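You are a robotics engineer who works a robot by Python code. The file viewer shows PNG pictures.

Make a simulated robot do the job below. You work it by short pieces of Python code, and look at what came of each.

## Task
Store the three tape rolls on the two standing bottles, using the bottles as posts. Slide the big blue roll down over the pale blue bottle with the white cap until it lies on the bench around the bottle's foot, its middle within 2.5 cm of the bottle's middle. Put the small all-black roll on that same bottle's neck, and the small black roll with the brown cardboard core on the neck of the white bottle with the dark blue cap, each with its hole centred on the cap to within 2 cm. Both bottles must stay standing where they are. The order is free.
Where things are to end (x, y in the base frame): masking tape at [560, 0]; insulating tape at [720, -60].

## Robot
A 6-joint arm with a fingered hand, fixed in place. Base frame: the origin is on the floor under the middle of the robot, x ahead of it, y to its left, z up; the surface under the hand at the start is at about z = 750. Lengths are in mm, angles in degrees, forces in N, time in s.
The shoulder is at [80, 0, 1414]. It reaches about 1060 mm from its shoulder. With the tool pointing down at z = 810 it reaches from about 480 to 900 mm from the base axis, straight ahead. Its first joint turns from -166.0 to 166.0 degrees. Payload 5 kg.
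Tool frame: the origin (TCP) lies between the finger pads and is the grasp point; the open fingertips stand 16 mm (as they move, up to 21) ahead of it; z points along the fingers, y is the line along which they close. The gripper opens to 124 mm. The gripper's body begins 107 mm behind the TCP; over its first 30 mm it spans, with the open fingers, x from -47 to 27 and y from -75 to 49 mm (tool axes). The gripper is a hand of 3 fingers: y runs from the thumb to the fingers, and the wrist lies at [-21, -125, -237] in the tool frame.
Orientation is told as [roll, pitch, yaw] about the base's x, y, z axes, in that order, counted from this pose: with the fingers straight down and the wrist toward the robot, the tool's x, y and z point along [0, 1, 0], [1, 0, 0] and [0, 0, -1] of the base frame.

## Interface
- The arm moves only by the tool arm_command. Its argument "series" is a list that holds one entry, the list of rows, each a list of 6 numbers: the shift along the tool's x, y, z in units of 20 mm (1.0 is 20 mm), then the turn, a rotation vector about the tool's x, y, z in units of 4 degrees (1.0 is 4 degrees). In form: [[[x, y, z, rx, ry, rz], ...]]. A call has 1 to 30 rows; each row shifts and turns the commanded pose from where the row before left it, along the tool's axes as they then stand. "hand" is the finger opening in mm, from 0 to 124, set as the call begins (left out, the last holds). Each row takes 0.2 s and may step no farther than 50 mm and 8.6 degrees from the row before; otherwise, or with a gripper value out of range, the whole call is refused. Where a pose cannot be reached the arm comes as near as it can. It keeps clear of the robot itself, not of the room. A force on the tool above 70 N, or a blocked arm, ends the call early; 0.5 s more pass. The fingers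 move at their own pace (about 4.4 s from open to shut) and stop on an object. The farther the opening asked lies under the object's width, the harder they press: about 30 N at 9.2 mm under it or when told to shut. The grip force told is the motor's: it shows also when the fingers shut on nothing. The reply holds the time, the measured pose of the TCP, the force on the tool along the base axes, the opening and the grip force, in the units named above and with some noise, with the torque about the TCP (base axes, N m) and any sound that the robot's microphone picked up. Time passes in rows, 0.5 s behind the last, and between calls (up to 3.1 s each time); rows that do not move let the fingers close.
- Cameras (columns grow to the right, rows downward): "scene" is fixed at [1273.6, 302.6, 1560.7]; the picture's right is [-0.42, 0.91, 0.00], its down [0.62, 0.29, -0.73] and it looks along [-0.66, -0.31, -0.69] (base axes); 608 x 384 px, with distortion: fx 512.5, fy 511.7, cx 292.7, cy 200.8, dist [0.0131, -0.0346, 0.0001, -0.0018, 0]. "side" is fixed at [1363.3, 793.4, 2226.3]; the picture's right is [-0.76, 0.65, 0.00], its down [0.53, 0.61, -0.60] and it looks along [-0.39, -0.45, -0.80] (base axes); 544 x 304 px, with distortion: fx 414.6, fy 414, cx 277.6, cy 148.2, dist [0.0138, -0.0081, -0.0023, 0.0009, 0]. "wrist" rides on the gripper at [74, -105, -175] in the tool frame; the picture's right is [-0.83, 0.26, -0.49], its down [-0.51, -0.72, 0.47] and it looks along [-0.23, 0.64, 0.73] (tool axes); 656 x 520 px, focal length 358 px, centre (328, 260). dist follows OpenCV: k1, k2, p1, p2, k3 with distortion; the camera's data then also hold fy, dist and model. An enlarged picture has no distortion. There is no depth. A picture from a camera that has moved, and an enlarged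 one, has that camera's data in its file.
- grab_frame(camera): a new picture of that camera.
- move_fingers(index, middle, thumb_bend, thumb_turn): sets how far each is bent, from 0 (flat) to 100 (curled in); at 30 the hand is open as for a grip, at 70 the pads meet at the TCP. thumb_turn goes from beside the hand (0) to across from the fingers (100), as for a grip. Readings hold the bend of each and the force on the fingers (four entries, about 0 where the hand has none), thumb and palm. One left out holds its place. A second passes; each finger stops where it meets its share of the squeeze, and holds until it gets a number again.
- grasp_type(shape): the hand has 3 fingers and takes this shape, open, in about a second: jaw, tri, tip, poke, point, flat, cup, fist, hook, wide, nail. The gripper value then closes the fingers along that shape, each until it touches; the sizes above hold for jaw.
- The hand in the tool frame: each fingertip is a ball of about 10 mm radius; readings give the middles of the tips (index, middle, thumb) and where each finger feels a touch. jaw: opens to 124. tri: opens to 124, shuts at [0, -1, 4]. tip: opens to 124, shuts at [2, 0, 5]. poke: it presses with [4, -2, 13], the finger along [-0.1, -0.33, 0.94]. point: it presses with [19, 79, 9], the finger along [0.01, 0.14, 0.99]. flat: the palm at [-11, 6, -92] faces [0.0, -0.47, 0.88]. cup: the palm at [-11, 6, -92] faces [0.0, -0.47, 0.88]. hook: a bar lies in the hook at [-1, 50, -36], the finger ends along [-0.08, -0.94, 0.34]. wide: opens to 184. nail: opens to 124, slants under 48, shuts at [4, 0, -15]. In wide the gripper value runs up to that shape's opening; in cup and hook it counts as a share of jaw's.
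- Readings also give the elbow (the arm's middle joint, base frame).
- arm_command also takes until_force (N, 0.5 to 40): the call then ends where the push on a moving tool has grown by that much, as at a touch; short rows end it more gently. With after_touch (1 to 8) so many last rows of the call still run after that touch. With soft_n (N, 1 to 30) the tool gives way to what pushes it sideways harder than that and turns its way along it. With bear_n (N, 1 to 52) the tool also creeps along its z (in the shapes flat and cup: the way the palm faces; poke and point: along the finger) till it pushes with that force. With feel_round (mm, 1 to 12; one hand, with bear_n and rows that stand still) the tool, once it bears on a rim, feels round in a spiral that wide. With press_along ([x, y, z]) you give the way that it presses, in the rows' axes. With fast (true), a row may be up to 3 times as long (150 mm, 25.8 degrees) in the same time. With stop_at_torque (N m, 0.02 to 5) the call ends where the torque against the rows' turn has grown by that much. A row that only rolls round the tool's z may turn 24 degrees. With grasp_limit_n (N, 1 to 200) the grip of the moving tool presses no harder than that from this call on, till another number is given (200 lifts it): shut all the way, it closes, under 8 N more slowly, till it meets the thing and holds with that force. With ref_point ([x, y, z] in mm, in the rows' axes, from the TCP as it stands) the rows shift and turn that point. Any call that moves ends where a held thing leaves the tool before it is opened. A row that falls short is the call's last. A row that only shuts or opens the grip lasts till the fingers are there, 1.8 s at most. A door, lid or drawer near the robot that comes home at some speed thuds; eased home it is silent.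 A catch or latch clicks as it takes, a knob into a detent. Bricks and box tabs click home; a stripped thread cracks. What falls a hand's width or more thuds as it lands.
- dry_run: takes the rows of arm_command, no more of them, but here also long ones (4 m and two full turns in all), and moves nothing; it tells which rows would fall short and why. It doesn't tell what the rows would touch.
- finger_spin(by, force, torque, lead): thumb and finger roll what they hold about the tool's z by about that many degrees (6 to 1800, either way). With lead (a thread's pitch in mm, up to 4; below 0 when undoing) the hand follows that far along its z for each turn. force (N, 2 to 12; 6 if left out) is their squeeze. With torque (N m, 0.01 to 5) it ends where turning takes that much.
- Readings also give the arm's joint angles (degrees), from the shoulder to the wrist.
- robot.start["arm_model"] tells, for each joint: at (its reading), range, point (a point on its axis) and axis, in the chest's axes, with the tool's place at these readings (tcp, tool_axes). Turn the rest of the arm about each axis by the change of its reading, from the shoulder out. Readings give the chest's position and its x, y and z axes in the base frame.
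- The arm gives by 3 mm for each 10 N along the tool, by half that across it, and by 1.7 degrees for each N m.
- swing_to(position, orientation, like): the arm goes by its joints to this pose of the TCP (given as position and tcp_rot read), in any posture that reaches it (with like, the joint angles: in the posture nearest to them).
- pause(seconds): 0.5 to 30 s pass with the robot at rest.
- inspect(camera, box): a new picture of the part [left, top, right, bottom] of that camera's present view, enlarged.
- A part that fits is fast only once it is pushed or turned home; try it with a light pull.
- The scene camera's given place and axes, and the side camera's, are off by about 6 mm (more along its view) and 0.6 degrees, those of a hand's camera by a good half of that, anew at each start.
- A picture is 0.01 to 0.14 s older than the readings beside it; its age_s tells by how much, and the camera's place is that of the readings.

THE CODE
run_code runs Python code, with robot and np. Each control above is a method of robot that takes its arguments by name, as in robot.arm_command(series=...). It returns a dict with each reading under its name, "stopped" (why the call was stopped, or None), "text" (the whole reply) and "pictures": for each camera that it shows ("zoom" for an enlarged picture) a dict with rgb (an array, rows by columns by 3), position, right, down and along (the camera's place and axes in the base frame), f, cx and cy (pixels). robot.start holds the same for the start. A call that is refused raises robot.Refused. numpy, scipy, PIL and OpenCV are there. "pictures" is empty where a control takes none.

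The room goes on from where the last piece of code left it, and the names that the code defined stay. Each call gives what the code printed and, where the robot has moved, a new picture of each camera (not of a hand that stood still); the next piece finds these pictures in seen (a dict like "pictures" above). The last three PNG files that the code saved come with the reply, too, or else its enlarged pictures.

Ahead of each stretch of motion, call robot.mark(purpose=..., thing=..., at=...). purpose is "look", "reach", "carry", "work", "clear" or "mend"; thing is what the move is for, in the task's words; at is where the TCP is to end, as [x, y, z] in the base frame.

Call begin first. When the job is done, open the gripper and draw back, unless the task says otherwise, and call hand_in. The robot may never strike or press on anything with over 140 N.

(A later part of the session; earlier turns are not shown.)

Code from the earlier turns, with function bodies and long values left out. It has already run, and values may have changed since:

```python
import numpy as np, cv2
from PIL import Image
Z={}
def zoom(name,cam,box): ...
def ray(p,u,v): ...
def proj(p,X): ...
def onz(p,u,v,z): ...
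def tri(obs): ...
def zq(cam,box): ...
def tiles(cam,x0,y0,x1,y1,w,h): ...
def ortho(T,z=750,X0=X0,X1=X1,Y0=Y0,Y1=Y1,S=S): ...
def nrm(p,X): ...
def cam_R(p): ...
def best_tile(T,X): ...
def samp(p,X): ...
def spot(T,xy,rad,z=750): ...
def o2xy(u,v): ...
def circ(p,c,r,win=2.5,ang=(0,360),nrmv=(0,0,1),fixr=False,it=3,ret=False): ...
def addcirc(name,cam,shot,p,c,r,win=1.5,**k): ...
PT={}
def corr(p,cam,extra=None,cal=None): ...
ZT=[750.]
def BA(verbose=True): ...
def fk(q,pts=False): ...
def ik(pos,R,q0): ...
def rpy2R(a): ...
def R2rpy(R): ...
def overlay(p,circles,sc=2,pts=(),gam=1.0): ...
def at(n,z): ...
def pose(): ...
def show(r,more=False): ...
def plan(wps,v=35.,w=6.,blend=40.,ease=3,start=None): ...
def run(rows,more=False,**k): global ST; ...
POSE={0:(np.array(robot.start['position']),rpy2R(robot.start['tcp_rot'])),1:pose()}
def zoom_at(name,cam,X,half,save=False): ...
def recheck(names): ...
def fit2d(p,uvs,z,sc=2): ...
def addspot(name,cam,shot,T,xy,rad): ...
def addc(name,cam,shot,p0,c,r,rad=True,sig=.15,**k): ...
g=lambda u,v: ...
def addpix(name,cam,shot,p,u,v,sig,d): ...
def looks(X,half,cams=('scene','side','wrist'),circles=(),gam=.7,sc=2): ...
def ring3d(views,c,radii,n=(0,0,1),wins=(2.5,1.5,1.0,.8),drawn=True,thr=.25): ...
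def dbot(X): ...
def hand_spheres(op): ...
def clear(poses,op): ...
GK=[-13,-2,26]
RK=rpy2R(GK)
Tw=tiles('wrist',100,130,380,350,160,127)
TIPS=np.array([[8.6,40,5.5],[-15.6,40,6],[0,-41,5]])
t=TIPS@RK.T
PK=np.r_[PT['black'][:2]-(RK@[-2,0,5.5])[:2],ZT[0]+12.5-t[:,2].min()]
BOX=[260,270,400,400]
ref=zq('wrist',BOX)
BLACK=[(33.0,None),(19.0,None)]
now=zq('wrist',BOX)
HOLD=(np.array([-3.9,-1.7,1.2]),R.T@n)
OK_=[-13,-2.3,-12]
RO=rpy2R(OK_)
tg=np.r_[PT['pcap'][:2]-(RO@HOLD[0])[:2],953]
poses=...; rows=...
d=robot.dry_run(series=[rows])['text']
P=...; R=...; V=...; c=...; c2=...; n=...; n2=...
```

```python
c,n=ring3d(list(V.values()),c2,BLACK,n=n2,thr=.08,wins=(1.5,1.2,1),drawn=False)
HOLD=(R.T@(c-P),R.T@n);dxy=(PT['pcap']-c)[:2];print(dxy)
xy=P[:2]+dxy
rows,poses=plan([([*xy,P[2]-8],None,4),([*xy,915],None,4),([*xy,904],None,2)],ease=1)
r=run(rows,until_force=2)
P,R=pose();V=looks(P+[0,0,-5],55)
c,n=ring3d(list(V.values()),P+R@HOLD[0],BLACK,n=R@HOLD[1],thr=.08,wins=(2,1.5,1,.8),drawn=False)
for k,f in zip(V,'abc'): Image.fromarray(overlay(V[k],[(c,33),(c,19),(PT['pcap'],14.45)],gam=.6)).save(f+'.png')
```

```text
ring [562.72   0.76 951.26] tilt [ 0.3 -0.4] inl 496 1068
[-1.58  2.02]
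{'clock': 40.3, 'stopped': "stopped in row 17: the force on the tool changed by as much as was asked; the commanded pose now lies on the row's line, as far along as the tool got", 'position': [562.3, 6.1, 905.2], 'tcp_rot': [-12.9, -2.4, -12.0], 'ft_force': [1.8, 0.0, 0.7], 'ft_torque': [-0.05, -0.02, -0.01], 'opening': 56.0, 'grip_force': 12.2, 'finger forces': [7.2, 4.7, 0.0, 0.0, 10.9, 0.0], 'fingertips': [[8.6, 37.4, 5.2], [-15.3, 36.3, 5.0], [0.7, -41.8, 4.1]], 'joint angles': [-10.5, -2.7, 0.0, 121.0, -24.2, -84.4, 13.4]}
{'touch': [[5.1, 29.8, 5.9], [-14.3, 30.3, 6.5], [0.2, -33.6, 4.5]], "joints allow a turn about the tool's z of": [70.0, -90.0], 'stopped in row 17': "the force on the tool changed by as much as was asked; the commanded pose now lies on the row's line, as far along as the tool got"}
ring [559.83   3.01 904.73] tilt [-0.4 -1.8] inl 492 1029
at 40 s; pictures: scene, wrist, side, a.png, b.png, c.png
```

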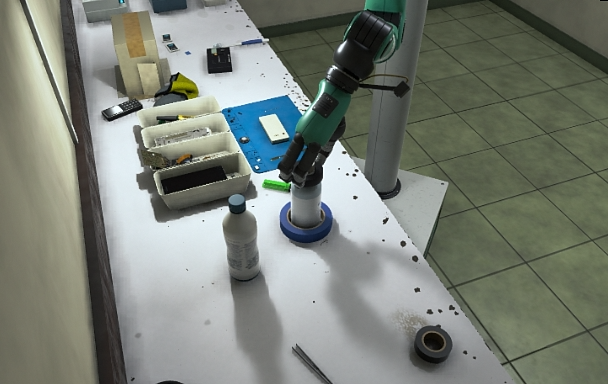

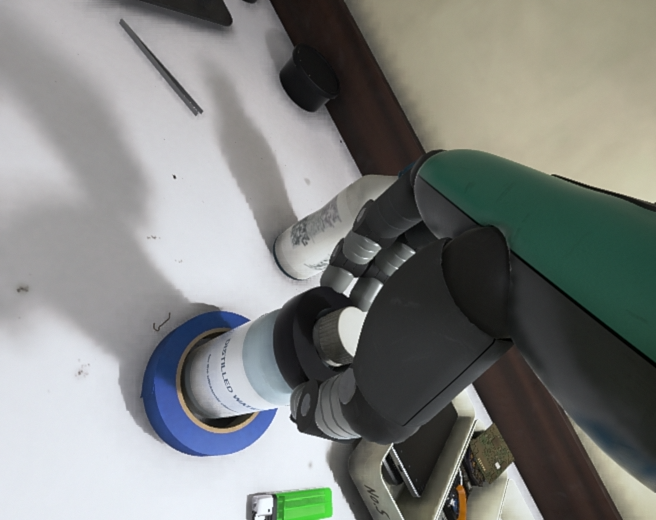

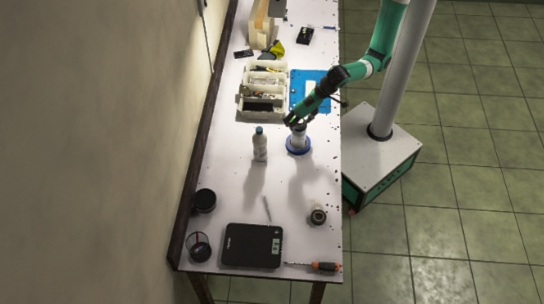

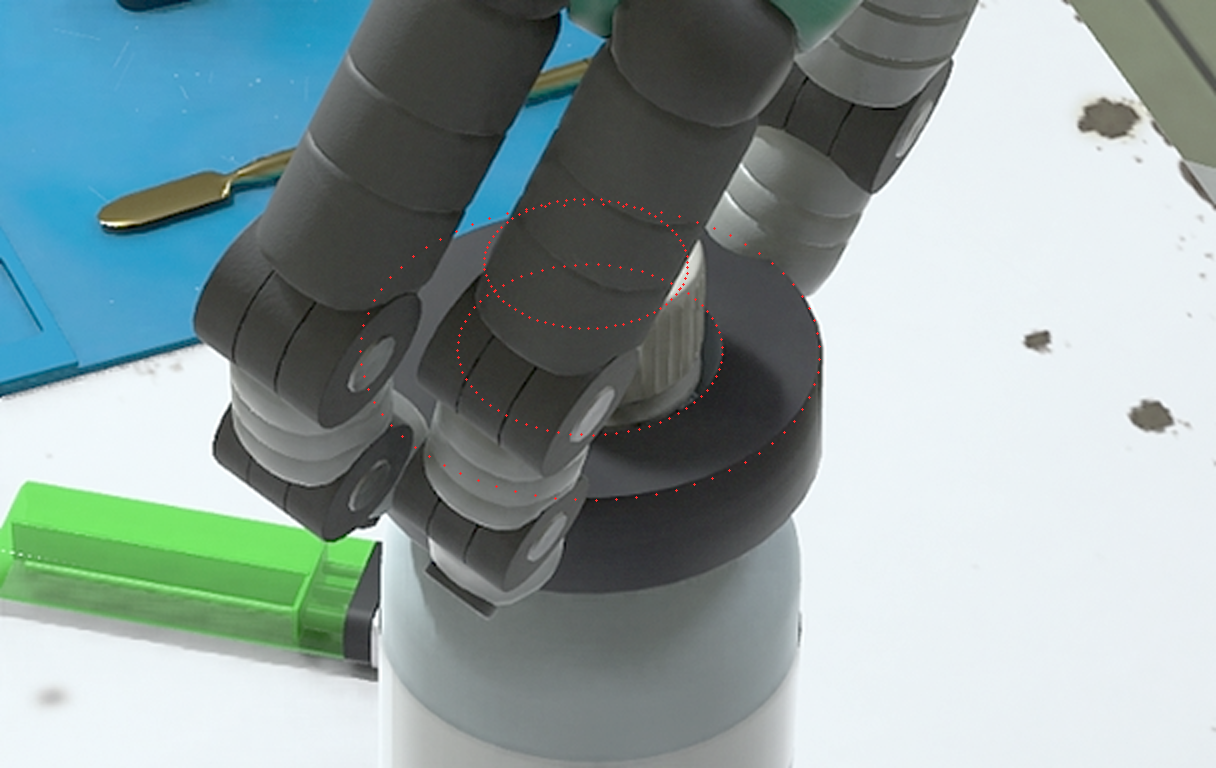

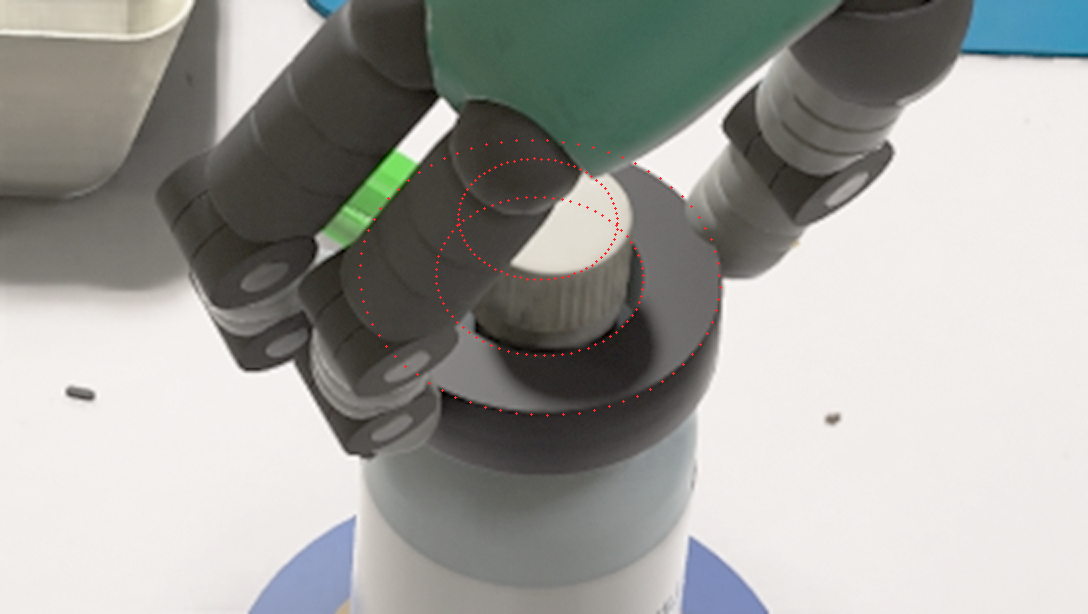

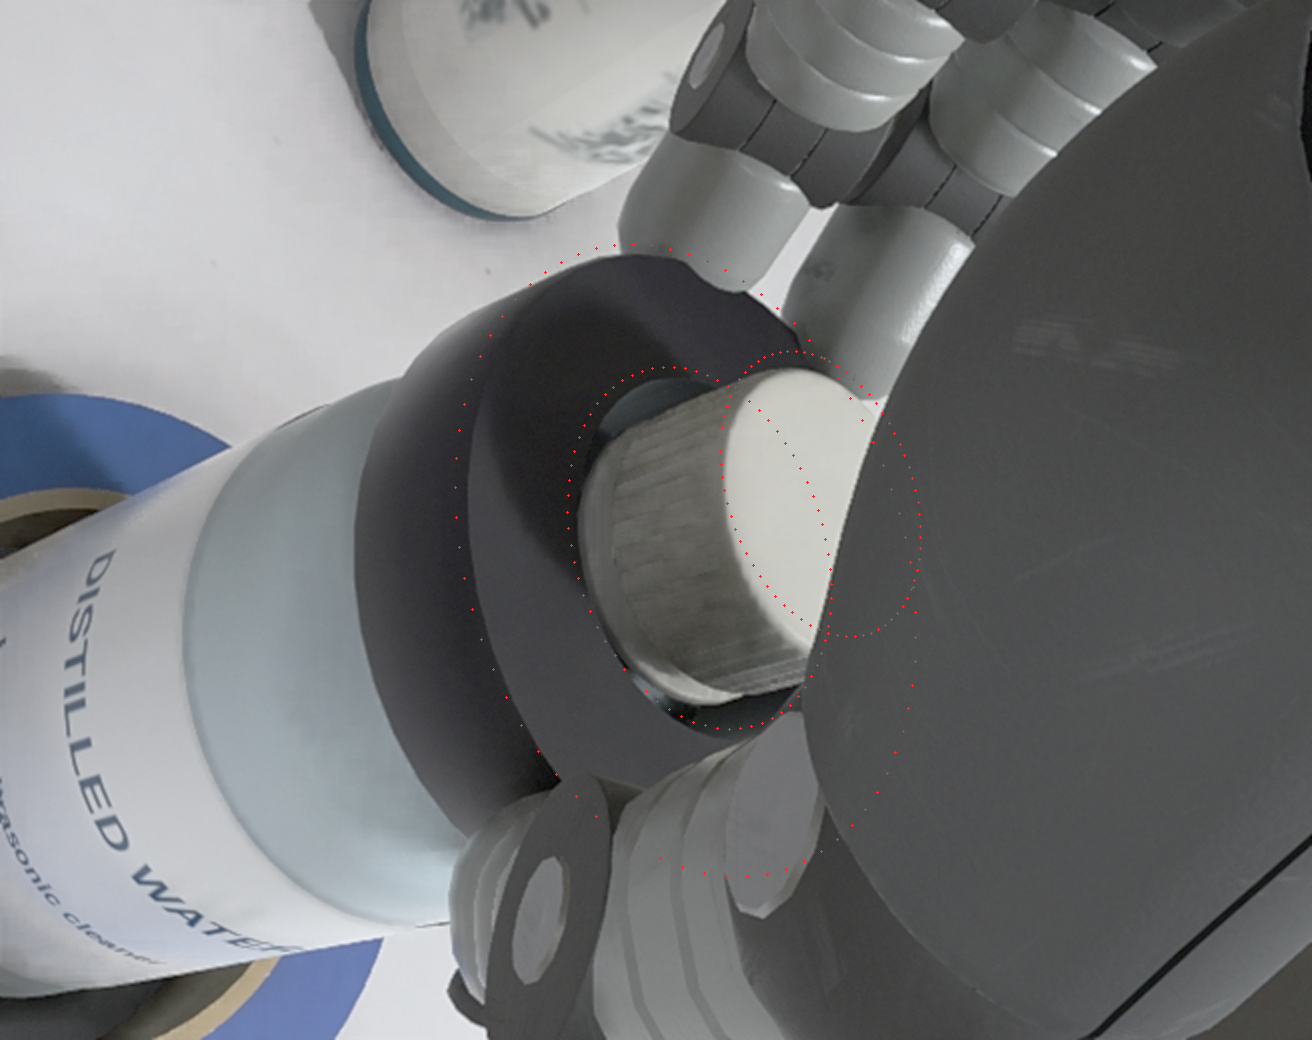

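```python
robot.mark(purpose='clear',thing='small all-black roll',at=[564,14,955])
r=run([[0]*6],hand=84)
rows,poses=plan([([564,14,955],None)],v=18,ease=2)
r=run(rows)
V=looks(PT['pcap']-[0,0,20],55,cams=('scene','side'),circles=[(PT['pcap'],14.45)])
c,n=ring3d(list(V.values()),[561,3,904.5],BLACK,thr=.08,wins=(2.5,1.5,1,.8),drawn=False)
recheck(['pcap','brown','wcap'])
```

```text
{'clock': 41.7, 'stopped': None, 'position': [562.0, 6.2, 904.8], 'tcp_rot': [-13.0, -2.3, -12.0], 'ft_force': [0.4, -0.6, -0.2], 'ft_torque': [-0.03, -0.03, 0.02], 'opening': 85.6, 'grip_force': 0.0, 'finger forces': [0.1, 0.0, 0.0, 0.1, 0.0, 0.1], 'fingertips': [[8.4, 52.5, 5.7], [-15.4, 52.8, 4.7], [-0.8, -52.7, 4.1]], 'joint angles': [-10.5, -2.7, 0.0, 121.0, -24.2, -84.4, 13.5]}
{'mean force': [0.33, 0.12, 0.74], "joints allow a turn about the tool's z of": [70.0, -90.0]}
{'clock': 43.0, 'stopped': None, 'position': [564.3, 13.9, 956.2], 'tcp_rot': [-12.8, -2.4, -12.0], 'ft_force': [1.0, 0.0, 0.5], 'ft_torque': [0.02, 0.0, -0.01], 'opening': 85.7, 'grip_force': 0.1, 'finger forces': [0.1, 0.1, 0.0, 0.0, 0.0, 0.1], 'fingertips': [[8.4, 52.5, 5.7], [-15.4, 52.8, 4.7], [-0.8, -52.7, 4.1]], 'joint angles': [-11.6, 1.0, 0.0, 125.7, -24.7, -92.4, 10.8]}
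{"joints allow a turn about the tool's z of": [60.0, -80.0]}
ring [560.78   1.95 903.83] tilt [-0.2 -2. ] inl 482 704
pcap scene [561.1   2.8 921.5] (array([560.85,   2.78, 921.5 ]), np.float64(14.44), np.float64(0.74))
pcap side [561.1   2.8 921.5] (array([560.91,   2.63, 921.5 ]), np.float64(14.46), np.float64(0.97))
brown scene [742.5 323.2 769.2] (array([742.47, 323.14, 769.21]), np.float64(20.4), np.float64(1.0))
brown side [742.5 323.2 769.2] (array([742.56, 323.17, 769.21]), np.float64(20.46), np.float64(1.0))
wcap scene [724.6 -57.4 941.6] (array([724.75, -57.48, 941.62]), np.float64(13.95), np.float64(1.0))
wcap side [724.6 -57.4 941.6] (array([724.59, -57.8 , 941.62]), np.float64(14.22), np.float64(0.85))
at 43 s; pictures: scene, wrist, side, a.png, b.png
```

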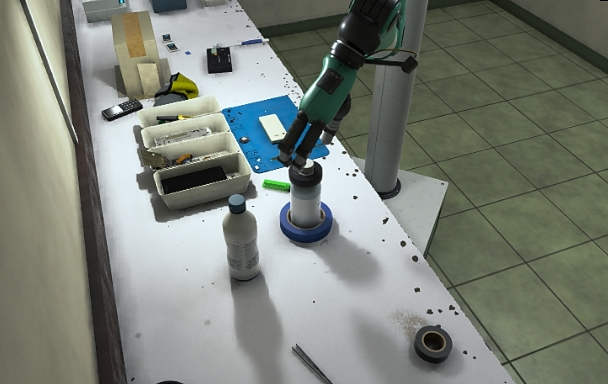

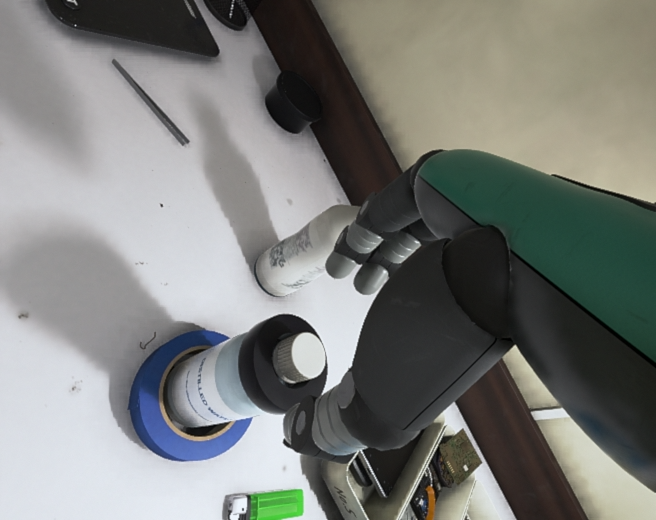

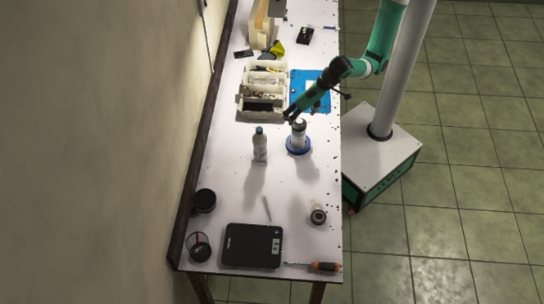

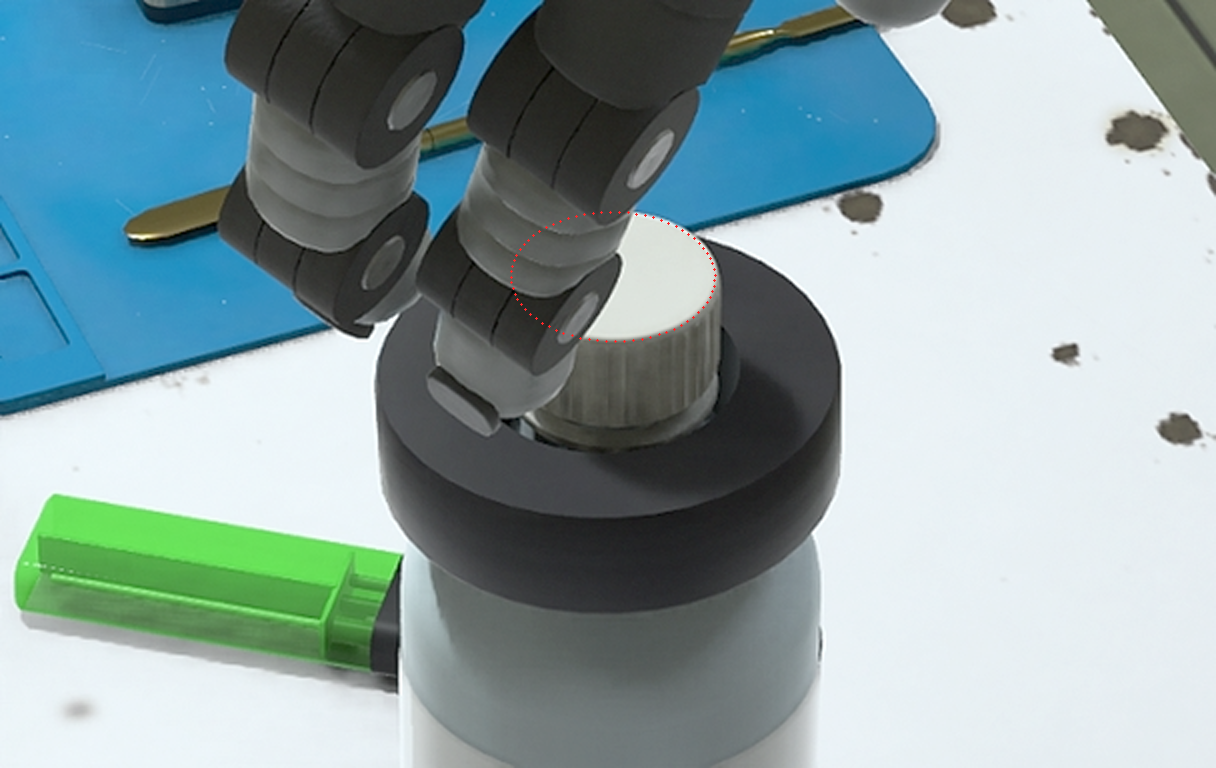

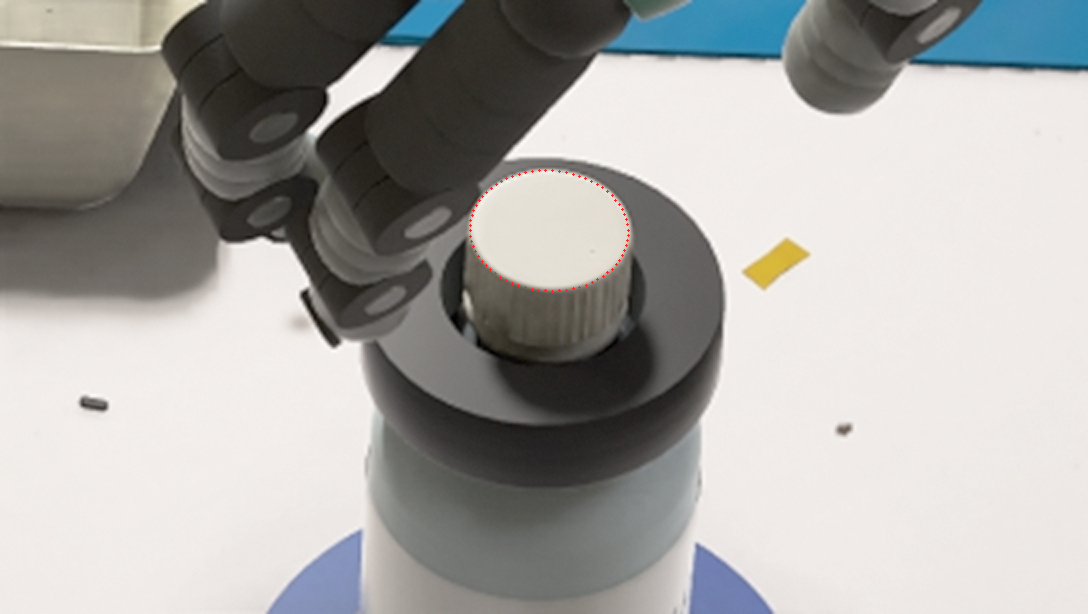

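```python
POSE[5]=pose()
p0=zoom_at('t','wrist',PT['pcap'],30);cc=circ(corr(p0,'wrist'),PT['pcap'],14.45,win=2);print(cc)
if cc[2]>.7: addc('pcap','wrist',5,p0,cc[0],cc[1],rad=False,sig=.25,win=1)
Tw=tiles('wrist',0,150,330,420,170,135)
for n_,rad in (('s_t',6),('s_k',11),('s_p',6)): addspot(n_,'wrist',5,Tw,PT[n_][:2],rad)
BA()
EXP={'pcap':[(33,904),(33,895),(33,886),(25,904),(56,775)]}
GN=[0,-1,8];RN=rpy2R(GN);PN=np.r_[PT['brown'][:2]-(RN@[-2,-1.2,5])[:2],766.8];print(PN)
rows,poses=plan([([600,85,955],[-10,-2,-8]),([PN[0],PN[1],850],GN),([PN[0],PN[1],806],None,22)],v=36,ease=3)
cl=clear(poses,86);print(cl);d=robot.dry_run(series=[rows])['text'];print(d)
if d.startswith('every') and cl.min()>15:
    robot.mark(purpose='reach',thing='small black roll with the brown cardboard core',at=[float(x) for x in PN.round()])
    r=run(rows);POSE[6]=pose()
    V=looks(PT['brown'],60,circles=[(PT['brown'],31.2),(PT['brown'],20.5)])
    for k,p in V.items(): print(k,circ(p,PT['brown'],20.5,win=1.6,fixr=True),circ(p,PT['brown'],31.2,win=2.5,fixr=True))
```

```text
(array([560.58,   2.02, 921.5 ]), np.float64(14.62), np.float64(0.8))
pcap wrist [560.62   2.19 921.5 ] 14.53 0.94
s_t wrist [739.   97.9 750. ]
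s_k wrist [860.1 -60.8 750. ]
s_p wrist [582.4 152.3 750. ]
cost 11.3 n 84 table 749.7 +- 1.1
scene [ 3.86  3.65  8.02 -0.19 -0.19  0.46]
side [-1.91 -0.89  2.55  0.22  0.06 -0.39]
wrist [-0.59  2.27  1.55  0.08  0.21  0.06]
black [ 843.3 -179.5  767.7] [1.8 1.1 1.1] r 32.95
blue [697.8 138.6 774.8] [1.6 1.1 1.2] r 41.15
blue2 [639.6 164.6 774.9] [1.6 1.2 1.1] r 41.03
brown [741.6 322.8 768.9] [1.5 1.3 1.3] r 20.5
pcap [560.1   2.1 920.9] [1.8 1.2 1.2] r 14.45
wcap [723.9 -57.8 941.4] [1.7 1.  1.3] r 14.11
big []
[742.4  324.91 766.8 ]
[[ 34.  34.  37.  44.  59.  79. 103. 131. 161. 191. 221. 237. 243. 241. 236. 231. 229.]
 [ 92.  91.  92.  99. 113. 129. 148. 172. 200. 230. 261. 292. 301. 305. 301. 298. 297.]]
every row is in reach
fingertips at the last pose, as now bent (base frame): [[792.0, 340.0, 802.0], [795.0, 317.0, 802.0], [689.0, 318.0, 801.0]]
{'clock': 46.6, 'stopped': None, 'position': [740.8, 324.8, 806.4], 'tcp_rot': [-0.1, -1.1, 7.8], 'ft_force': [-0.6, -0.6, 0.1], 'ft_torque': [-0.02, 0.03, -0.01], 'opening': 85.6, 'grip_force': 0.1, 'finger forces': [0.1, 0.0, 0.1, 0.0, 0.0, 0.0], 'fingertips': [[7.5, 50.8, 5.3], [-15.4, 52.8, 4.7], [-0.8, -52.7, 4.1]], 'joint angles': [-28.2, 29.5, 0.0, 62.0, -15.1, -56.1, 24.8]}
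{"joints allow a turn about the tool's z of": [50.0, -70.0]}
scene (array([741.6 , 322.86, 768.92]), np.float64(20.5), np.float64(0.57)) (array([741.69, 322.96, 768.92]), np.float64(31.2), np.float64(0.59))
side (array([741.66, 322.6 , 768.92]), np.float64(20.5), np.float64(0.68)) (array([741.77, 322.52, 768.92]), np.float64(31.2), np.float64(0.61))
wrist (array([741.  , 323.57, 768.92]), np.float64(20.5), np.float64(0.49)) (array([742.83, 320.58, 768.92]), np.float64(31.2), np.float64(0.78))
at 47 s; pictures: scene, wrist, side, a.png, b.png, c.png
```

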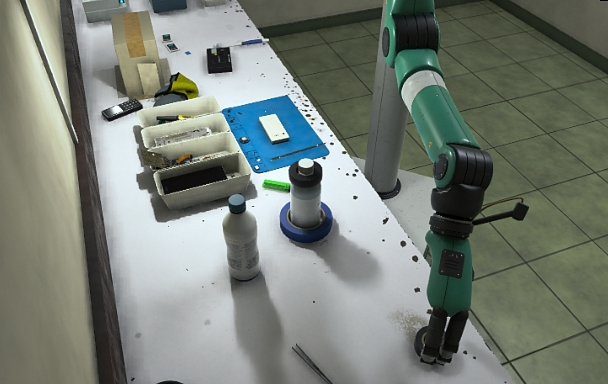

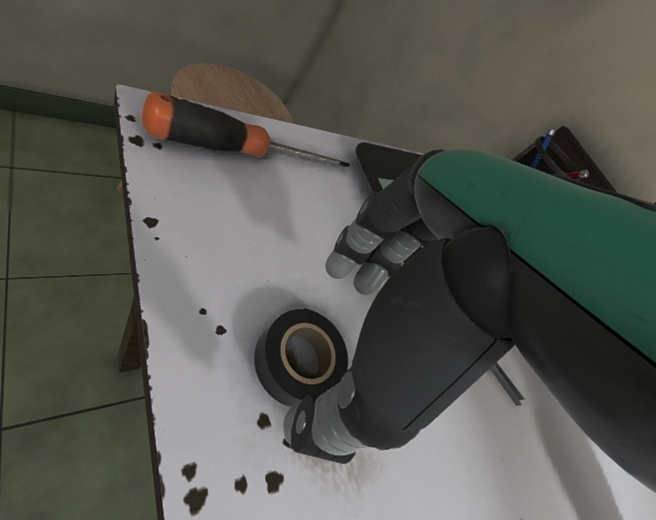

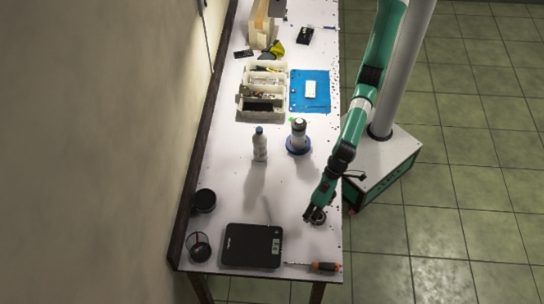

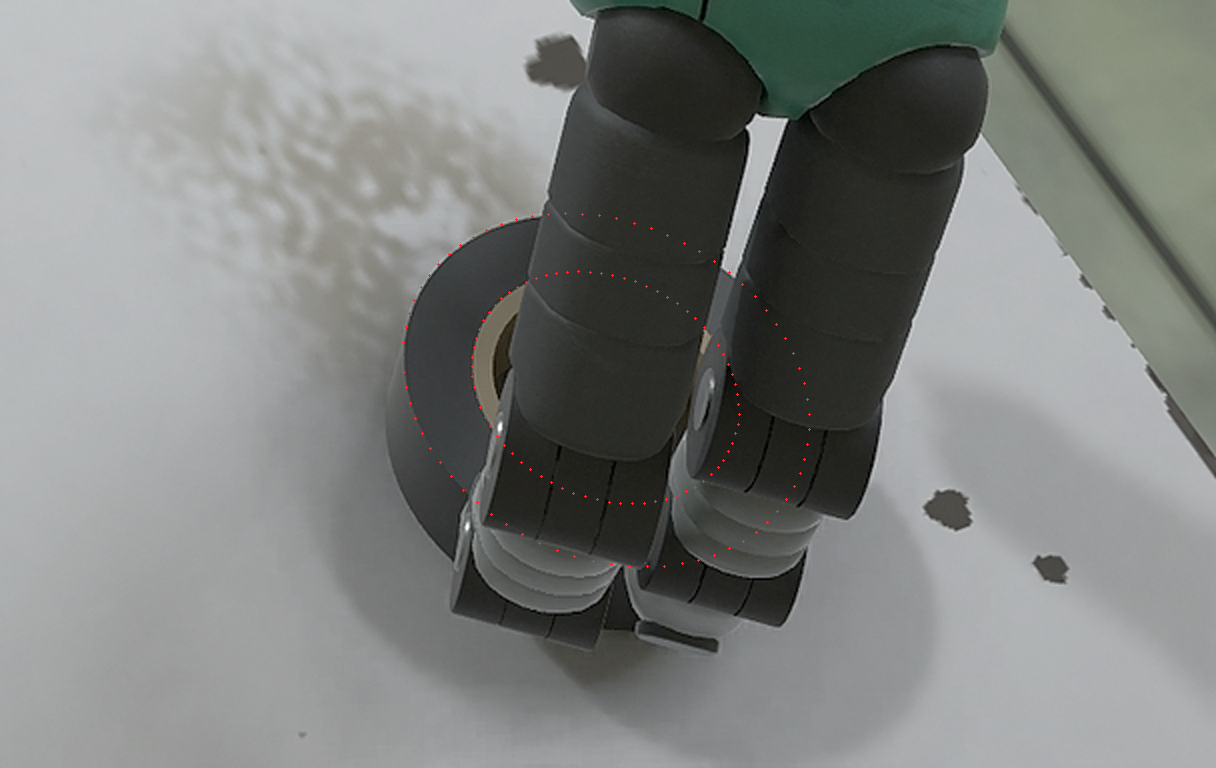

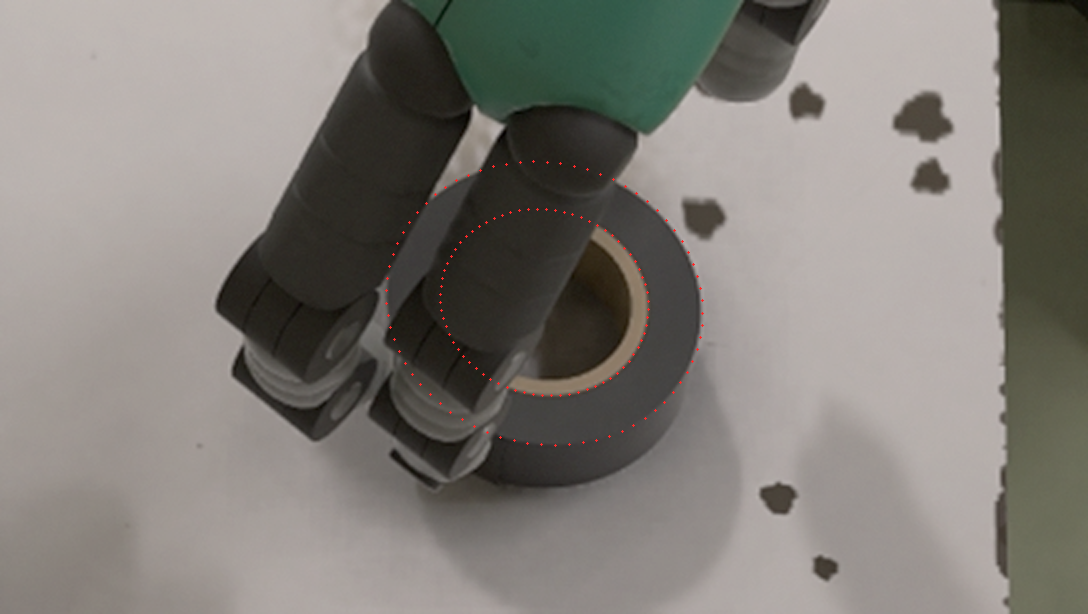

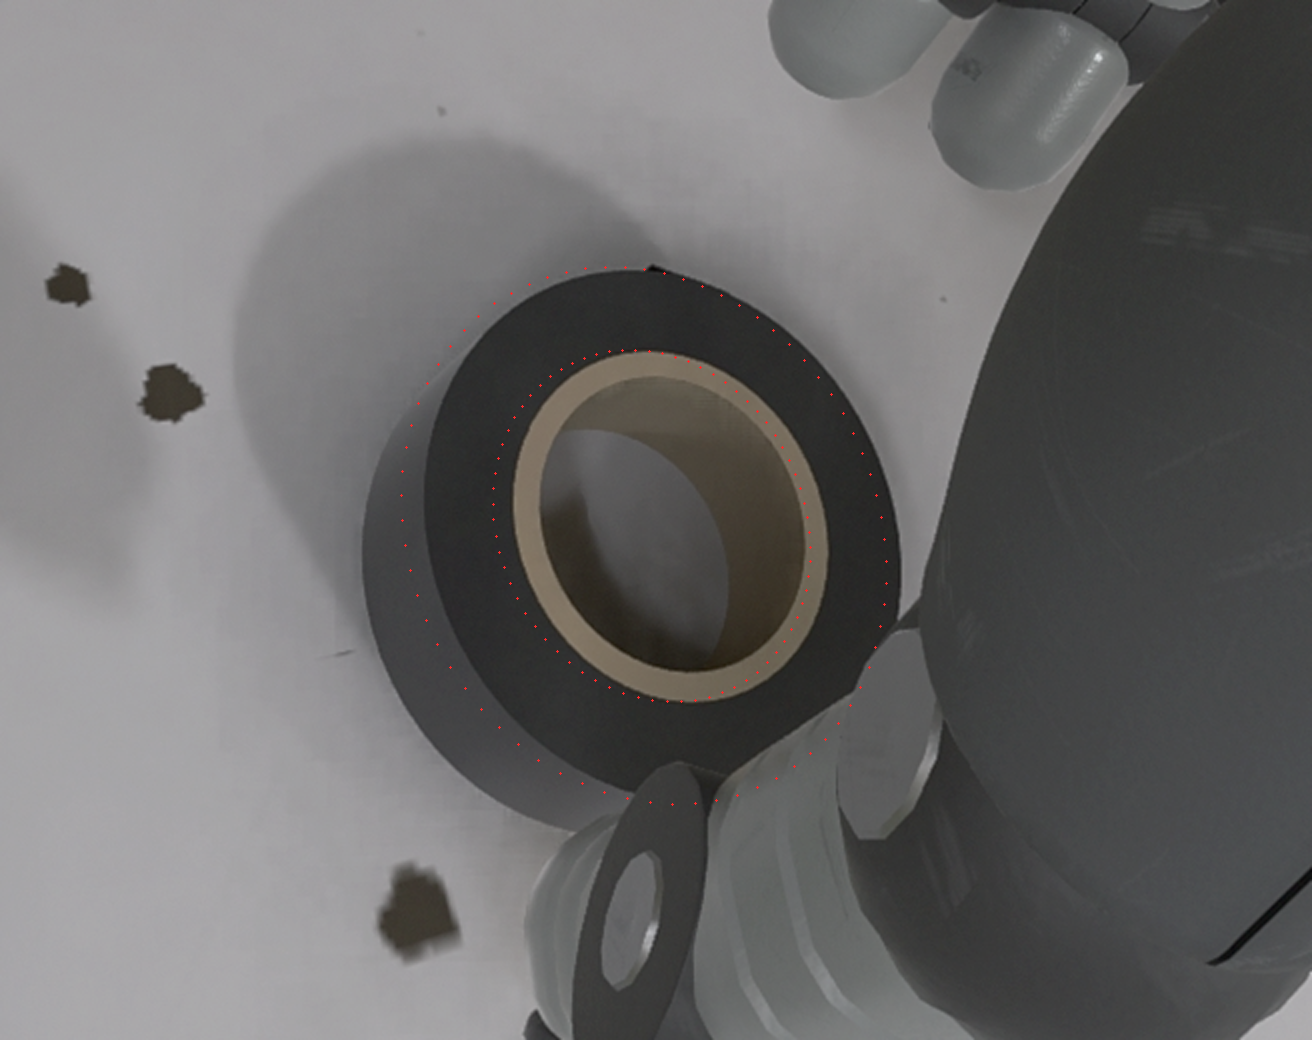

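```python
addc('brown','wrist',6,Z['wrist_last'],[742.8,320.6,768.92],20.5,win=1)
Tw=tiles('wrist',170,280,340,520,170,135)
for n_,rad in (('s_f',9),('s_g',7),('s_h',7),('s_i',6)): addspot(n_,'wrist',6,Tw,PT[n_][:2]+[1,-2],rad);print('   ',PT[n_].round(1))
BA()
PN=np.r_[PT['brown'][:2]-(RN@[-2,-1.2,5])[:2],ZT[0]+17.3];print(PN)
rows,poses=plan([(PN,GN)],v=5,ease=1)
r=run(rows,until_force=4)
p=corr(zoom_at('t','wrist',PT['brown'],60),'wrist');c=circ(p,PT['brown'],31.2,win=2.5,fixr=True);print(c)
if r['stopped'] is None and np.linalg.norm(c[0]-PT['brown'])<2.5 and c[2]>.4:
    r=run([[0]*6],hand=46,grasp_limit_n=12)
V=looks(PT['brown'],60,cams=('wrist',))
BROWN=[(20.5,(-1,-1,-1)),(17.35,(1,1,1))]
P,R=pose();c,n=ring3d([V['wrist']],c[0],BROWN,thr=.15);HOLD=(R.T@(c-P),R.T@n);print(HOLD)
```

```text
brown wrist [742.87 320.71 768.92] 20.5 1.0
s_f wrist [672.5 300.1 749.7]
    [671.3 302.1 749.7]
s_g wrist [662.7 316.8 749.7]
    [661.5 318.8 749.7]
s_h wrist [729.7 375.8 749.7]
    [728.2 377.7 749.7]
s_i wrist [733.4 392.4 749.7]
    [731.9 394.3 749.7]
cost 13.7 n 95 table 749.2 +- 1.1
scene [ 2.8   4.42 10.25 -0.2  -0.13  0.52]
side [-3.07 -0.55  6.56  0.22  0.09 -0.32]
wrist [-1.42  2.22  2.82  0.03  0.22  0.1 ]
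black [ 843.1 -179.3  767.2] [1.6 1.1 1.1] r 32.89
blue [698.3 138.3 774.2] [1.4 1.  1.1] r 41.07
blue2 [640.2 164.3 774.2] [1.5 1.  1. ] r 40.9
brown [742.2 322.  768.2] [1.3 1.  1.1] r 20.45
pcap [560.7   2.2 919.9] [1.5 1.1 1.1] r 14.42
wcap [724.1 -57.8 940.4] [1.5 1.  1.2] r 14.08
big []
[743.02 324.13 766.5 ]
{'clock': 48.7, 'stopped': None, 'position': [743.5, 322.5, 766.9], 'tcp_rot': [-0.2, -1.1, 8.3], 'ft_force': [-0.3, 0.4, 0.4], 'ft_torque': [-0.02, -0.01, 0.01], 'opening': 85.6, 'grip_force': 0.1, 'finger forces': [0.1, 0.1, 0.1, 0.0, 0.0, 0.0], 'fingertips': [[7.5, 50.8, 5.3], [-15.4, 52.8, 4.7], [-0.8, -52.7, 4.1]], 'joint angles': [-27.8, 30.8, 0.0, 53.8, -15.9, -49.2, 26.0]}
{"joints allow a turn about the tool's z of": [40.0, -60.0]}
(array([742.44, 320.46, 768.21]), np.float64(31.2), np.float64(0.72))
{'clock': 50.2, 'stopped': None, 'position': [743.4, 322.5, 766.8], 'tcp_rot': [-0.2, -1.1, 8.3], 'ft_force': [0.4, 0.1, 1.1], 'ft_torque': [-0.05, 0.0, -0.01], 'opening': 52.8, 'grip_force': 12.4, 'finger forces': [7.2, 3.7, 0.1, 0.1, 11.0, 0.0], 'fingertips': [[9.2, 35.6, 4.8], [-15.2, 34.5, 4.9], [-0.2, -38.2, 2.6]], 'joint angles': [-27.8, 30.8, 0.0, 53.8, -15.9, -49.2, 26.0]}
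{'mean force': [-0.07, 0.22, 0.08], 'touch': [[8.0, 28.5, 5.3], [-11.5, 28.3, 5.0], [1.9, -30.2, 3.1]], "joints allow a turn about the tool's z of": [40.0, -60.0]}
ring [744.29 321.1  768.49] tilt [-0.5  0.3] inl 295 318
(array([-1.52,  0.71, -1.67]), array([ 0.  ,  0.01, -1.  ]))
at 50 s; pictures: scene, wrist, side, a.png
```

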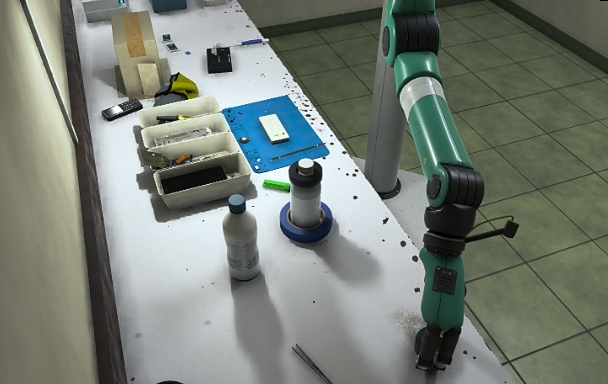

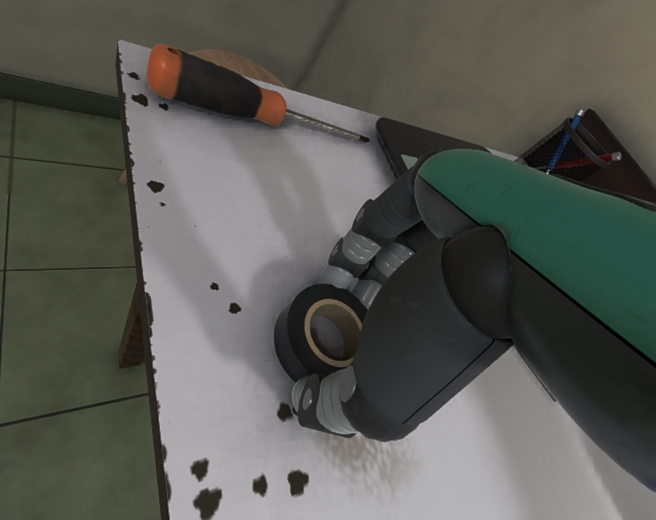

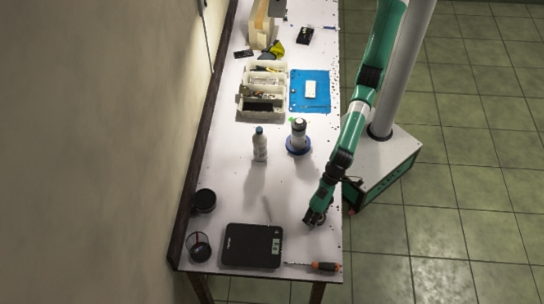

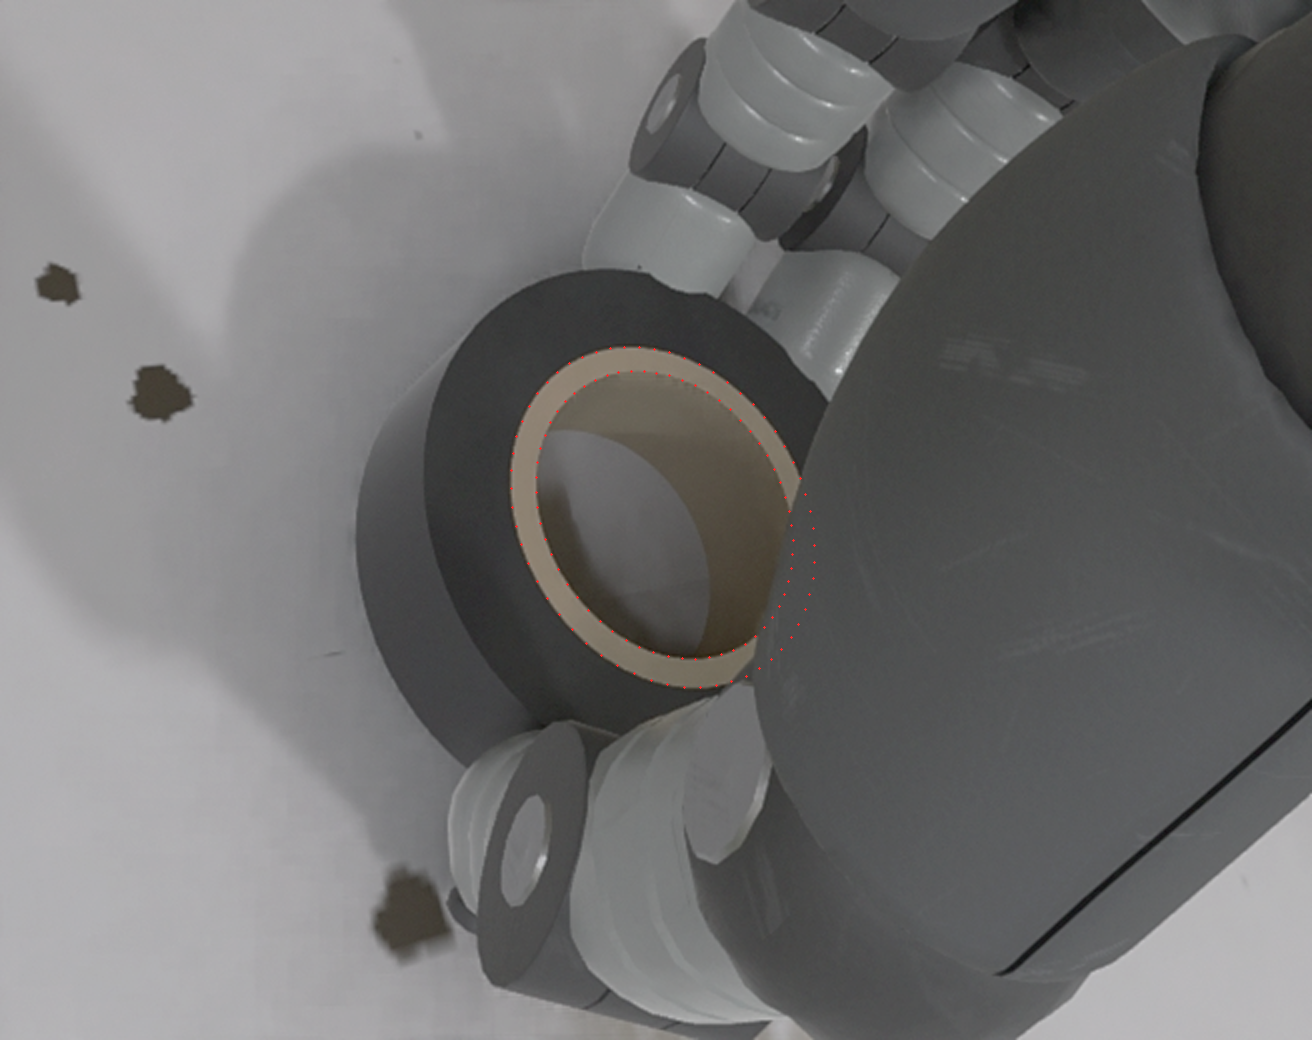

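```python
ON=[0,-1,-22];RO=rpy2R(ON);tg=np.r_[PT['wcap'][:2]-(RO@HOLD[0])[:2],972]
rows,poses=plan([(P+[0,0,45],None,15),([733,110,975],[0,-1,-10]),(tg+[0,0,20],ON),(tg,None,12)],v=30,ease=3)
cl=clear(poses,56);m=[round(dbot(p+[0,0,-10])-33) for p,_ in poses];print(len(rows),cl,m);print([p.round(0).tolist() for p,_ in poses[-10:]])
d=robot.dry_run(series=[rows])['text'];print(d)
if d.startswith('every') and cl.min()>15:
    robot.mark(purpose='carry',thing='small black roll with the brown cardboard core',at=[float(tg[0]),float(tg[1]),927])
    r=run(rows)
    P,R=pose();V=looks(P+[0,0,-18],50)
    c,n=ring3d([V['wrist']],P+R@HOLD[0],BROWN,n=R@HOLD[1],thr=.15,drawn=False);print(R.T@(c-P))
    c2,n2=ring3d([V['scene'],V['side']],P+R@HOLD[0],BROWN,n=R@HOLD[1],thr=.15,drawn=False)
    for k,f in zip(V,'abc'):
        cc=c if k=='wrist' else c2
        Image.fromarray(overlay(V[k],[(cc,31.2),(cc,17.35),(PT['wcap'],14.1),(PT['wcap']-[0,0,16],15),(PT['wcap']-[0,0,62],30.7)],gam=.6)).save(f+'.png')
```

```text
23 [[210. 211. 214. 219. 223. 224. 221. 218. 212. 207. 196. 179. 164. 152. 140. 129. 119. 113. 111. 113. 113. 111. 108. 107.]
 [284. 285. 287. 290. 292. 289. 280. 265. 250. 226. 203. 181. 162. 144. 122.  97.  72.  50.  37.  33.  32.  28.  24.  23.]] [332, 331, 329, 326, 320, 308, 288, 264, 240, 217, 195, 174, 155, 138, 117, 92, 65, 39, 17, 5, 0, -6, -11, -13]
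[[733.0, 106.0, 970.0], [731.0, 79.0, 978.0], [730.0, 51.0, 981.0], [728.0, 22.0, 984.0], [727.0, -7.0, 987.0], [725.0, -32.0, 988.0], [724.0, -49.0, 985.0], [724.0, -56.0, 979.0], [724.0, -56.0, 974.0], [724.0, -56.0, 972.0]]
every row is in reach
fingertips at the last pose, as now bent (base frame): [[762.0, -60.0, 966.0], [752.0, -82.0, 966.0], [690.0, -41.0, 967.0]]
{'clock': 55.3, 'stopped': None, 'position': [726.5, -55.2, 971.3], 'tcp_rot': [0.1, -0.8, -21.7], 'ft_force': [-0.9, -0.2, -0.8], 'ft_torque': [0.0, -0.01, -0.05], 'opening': 52.4, 'grip_force': 11.7, 'finger forces': [7.1, 3.8, 0.0, 0.1, 11.1, 0.0], 'fingertips': [[9.2, 35.6, 4.8], [-15.2, 34.5, 4.9], [-0.2, -38.2, 2.6]], 'joint angles': [3.1, 21.4, 0.0, 101.1, -11.2, -86.2, 15.7]}
{'touch': [[8.3, 29.0, 5.3], [-11.9, 27.2, 5.0], [2.1, -29.0, 3.8]], "joints allow a turn about the tool's z of": [70.0, -130.0]}
ring [725.6  -56.79 971.84] tilt [-0.3 -0.4] inl 272 293
[-1.81 -0.25 -0.55]
ring [725.71 -56.53 970.96] tilt [-0.6 -0.2] inl 442 566
at 55 s; pictures: scene, wrist, side, a.png, b.png, c.png
```

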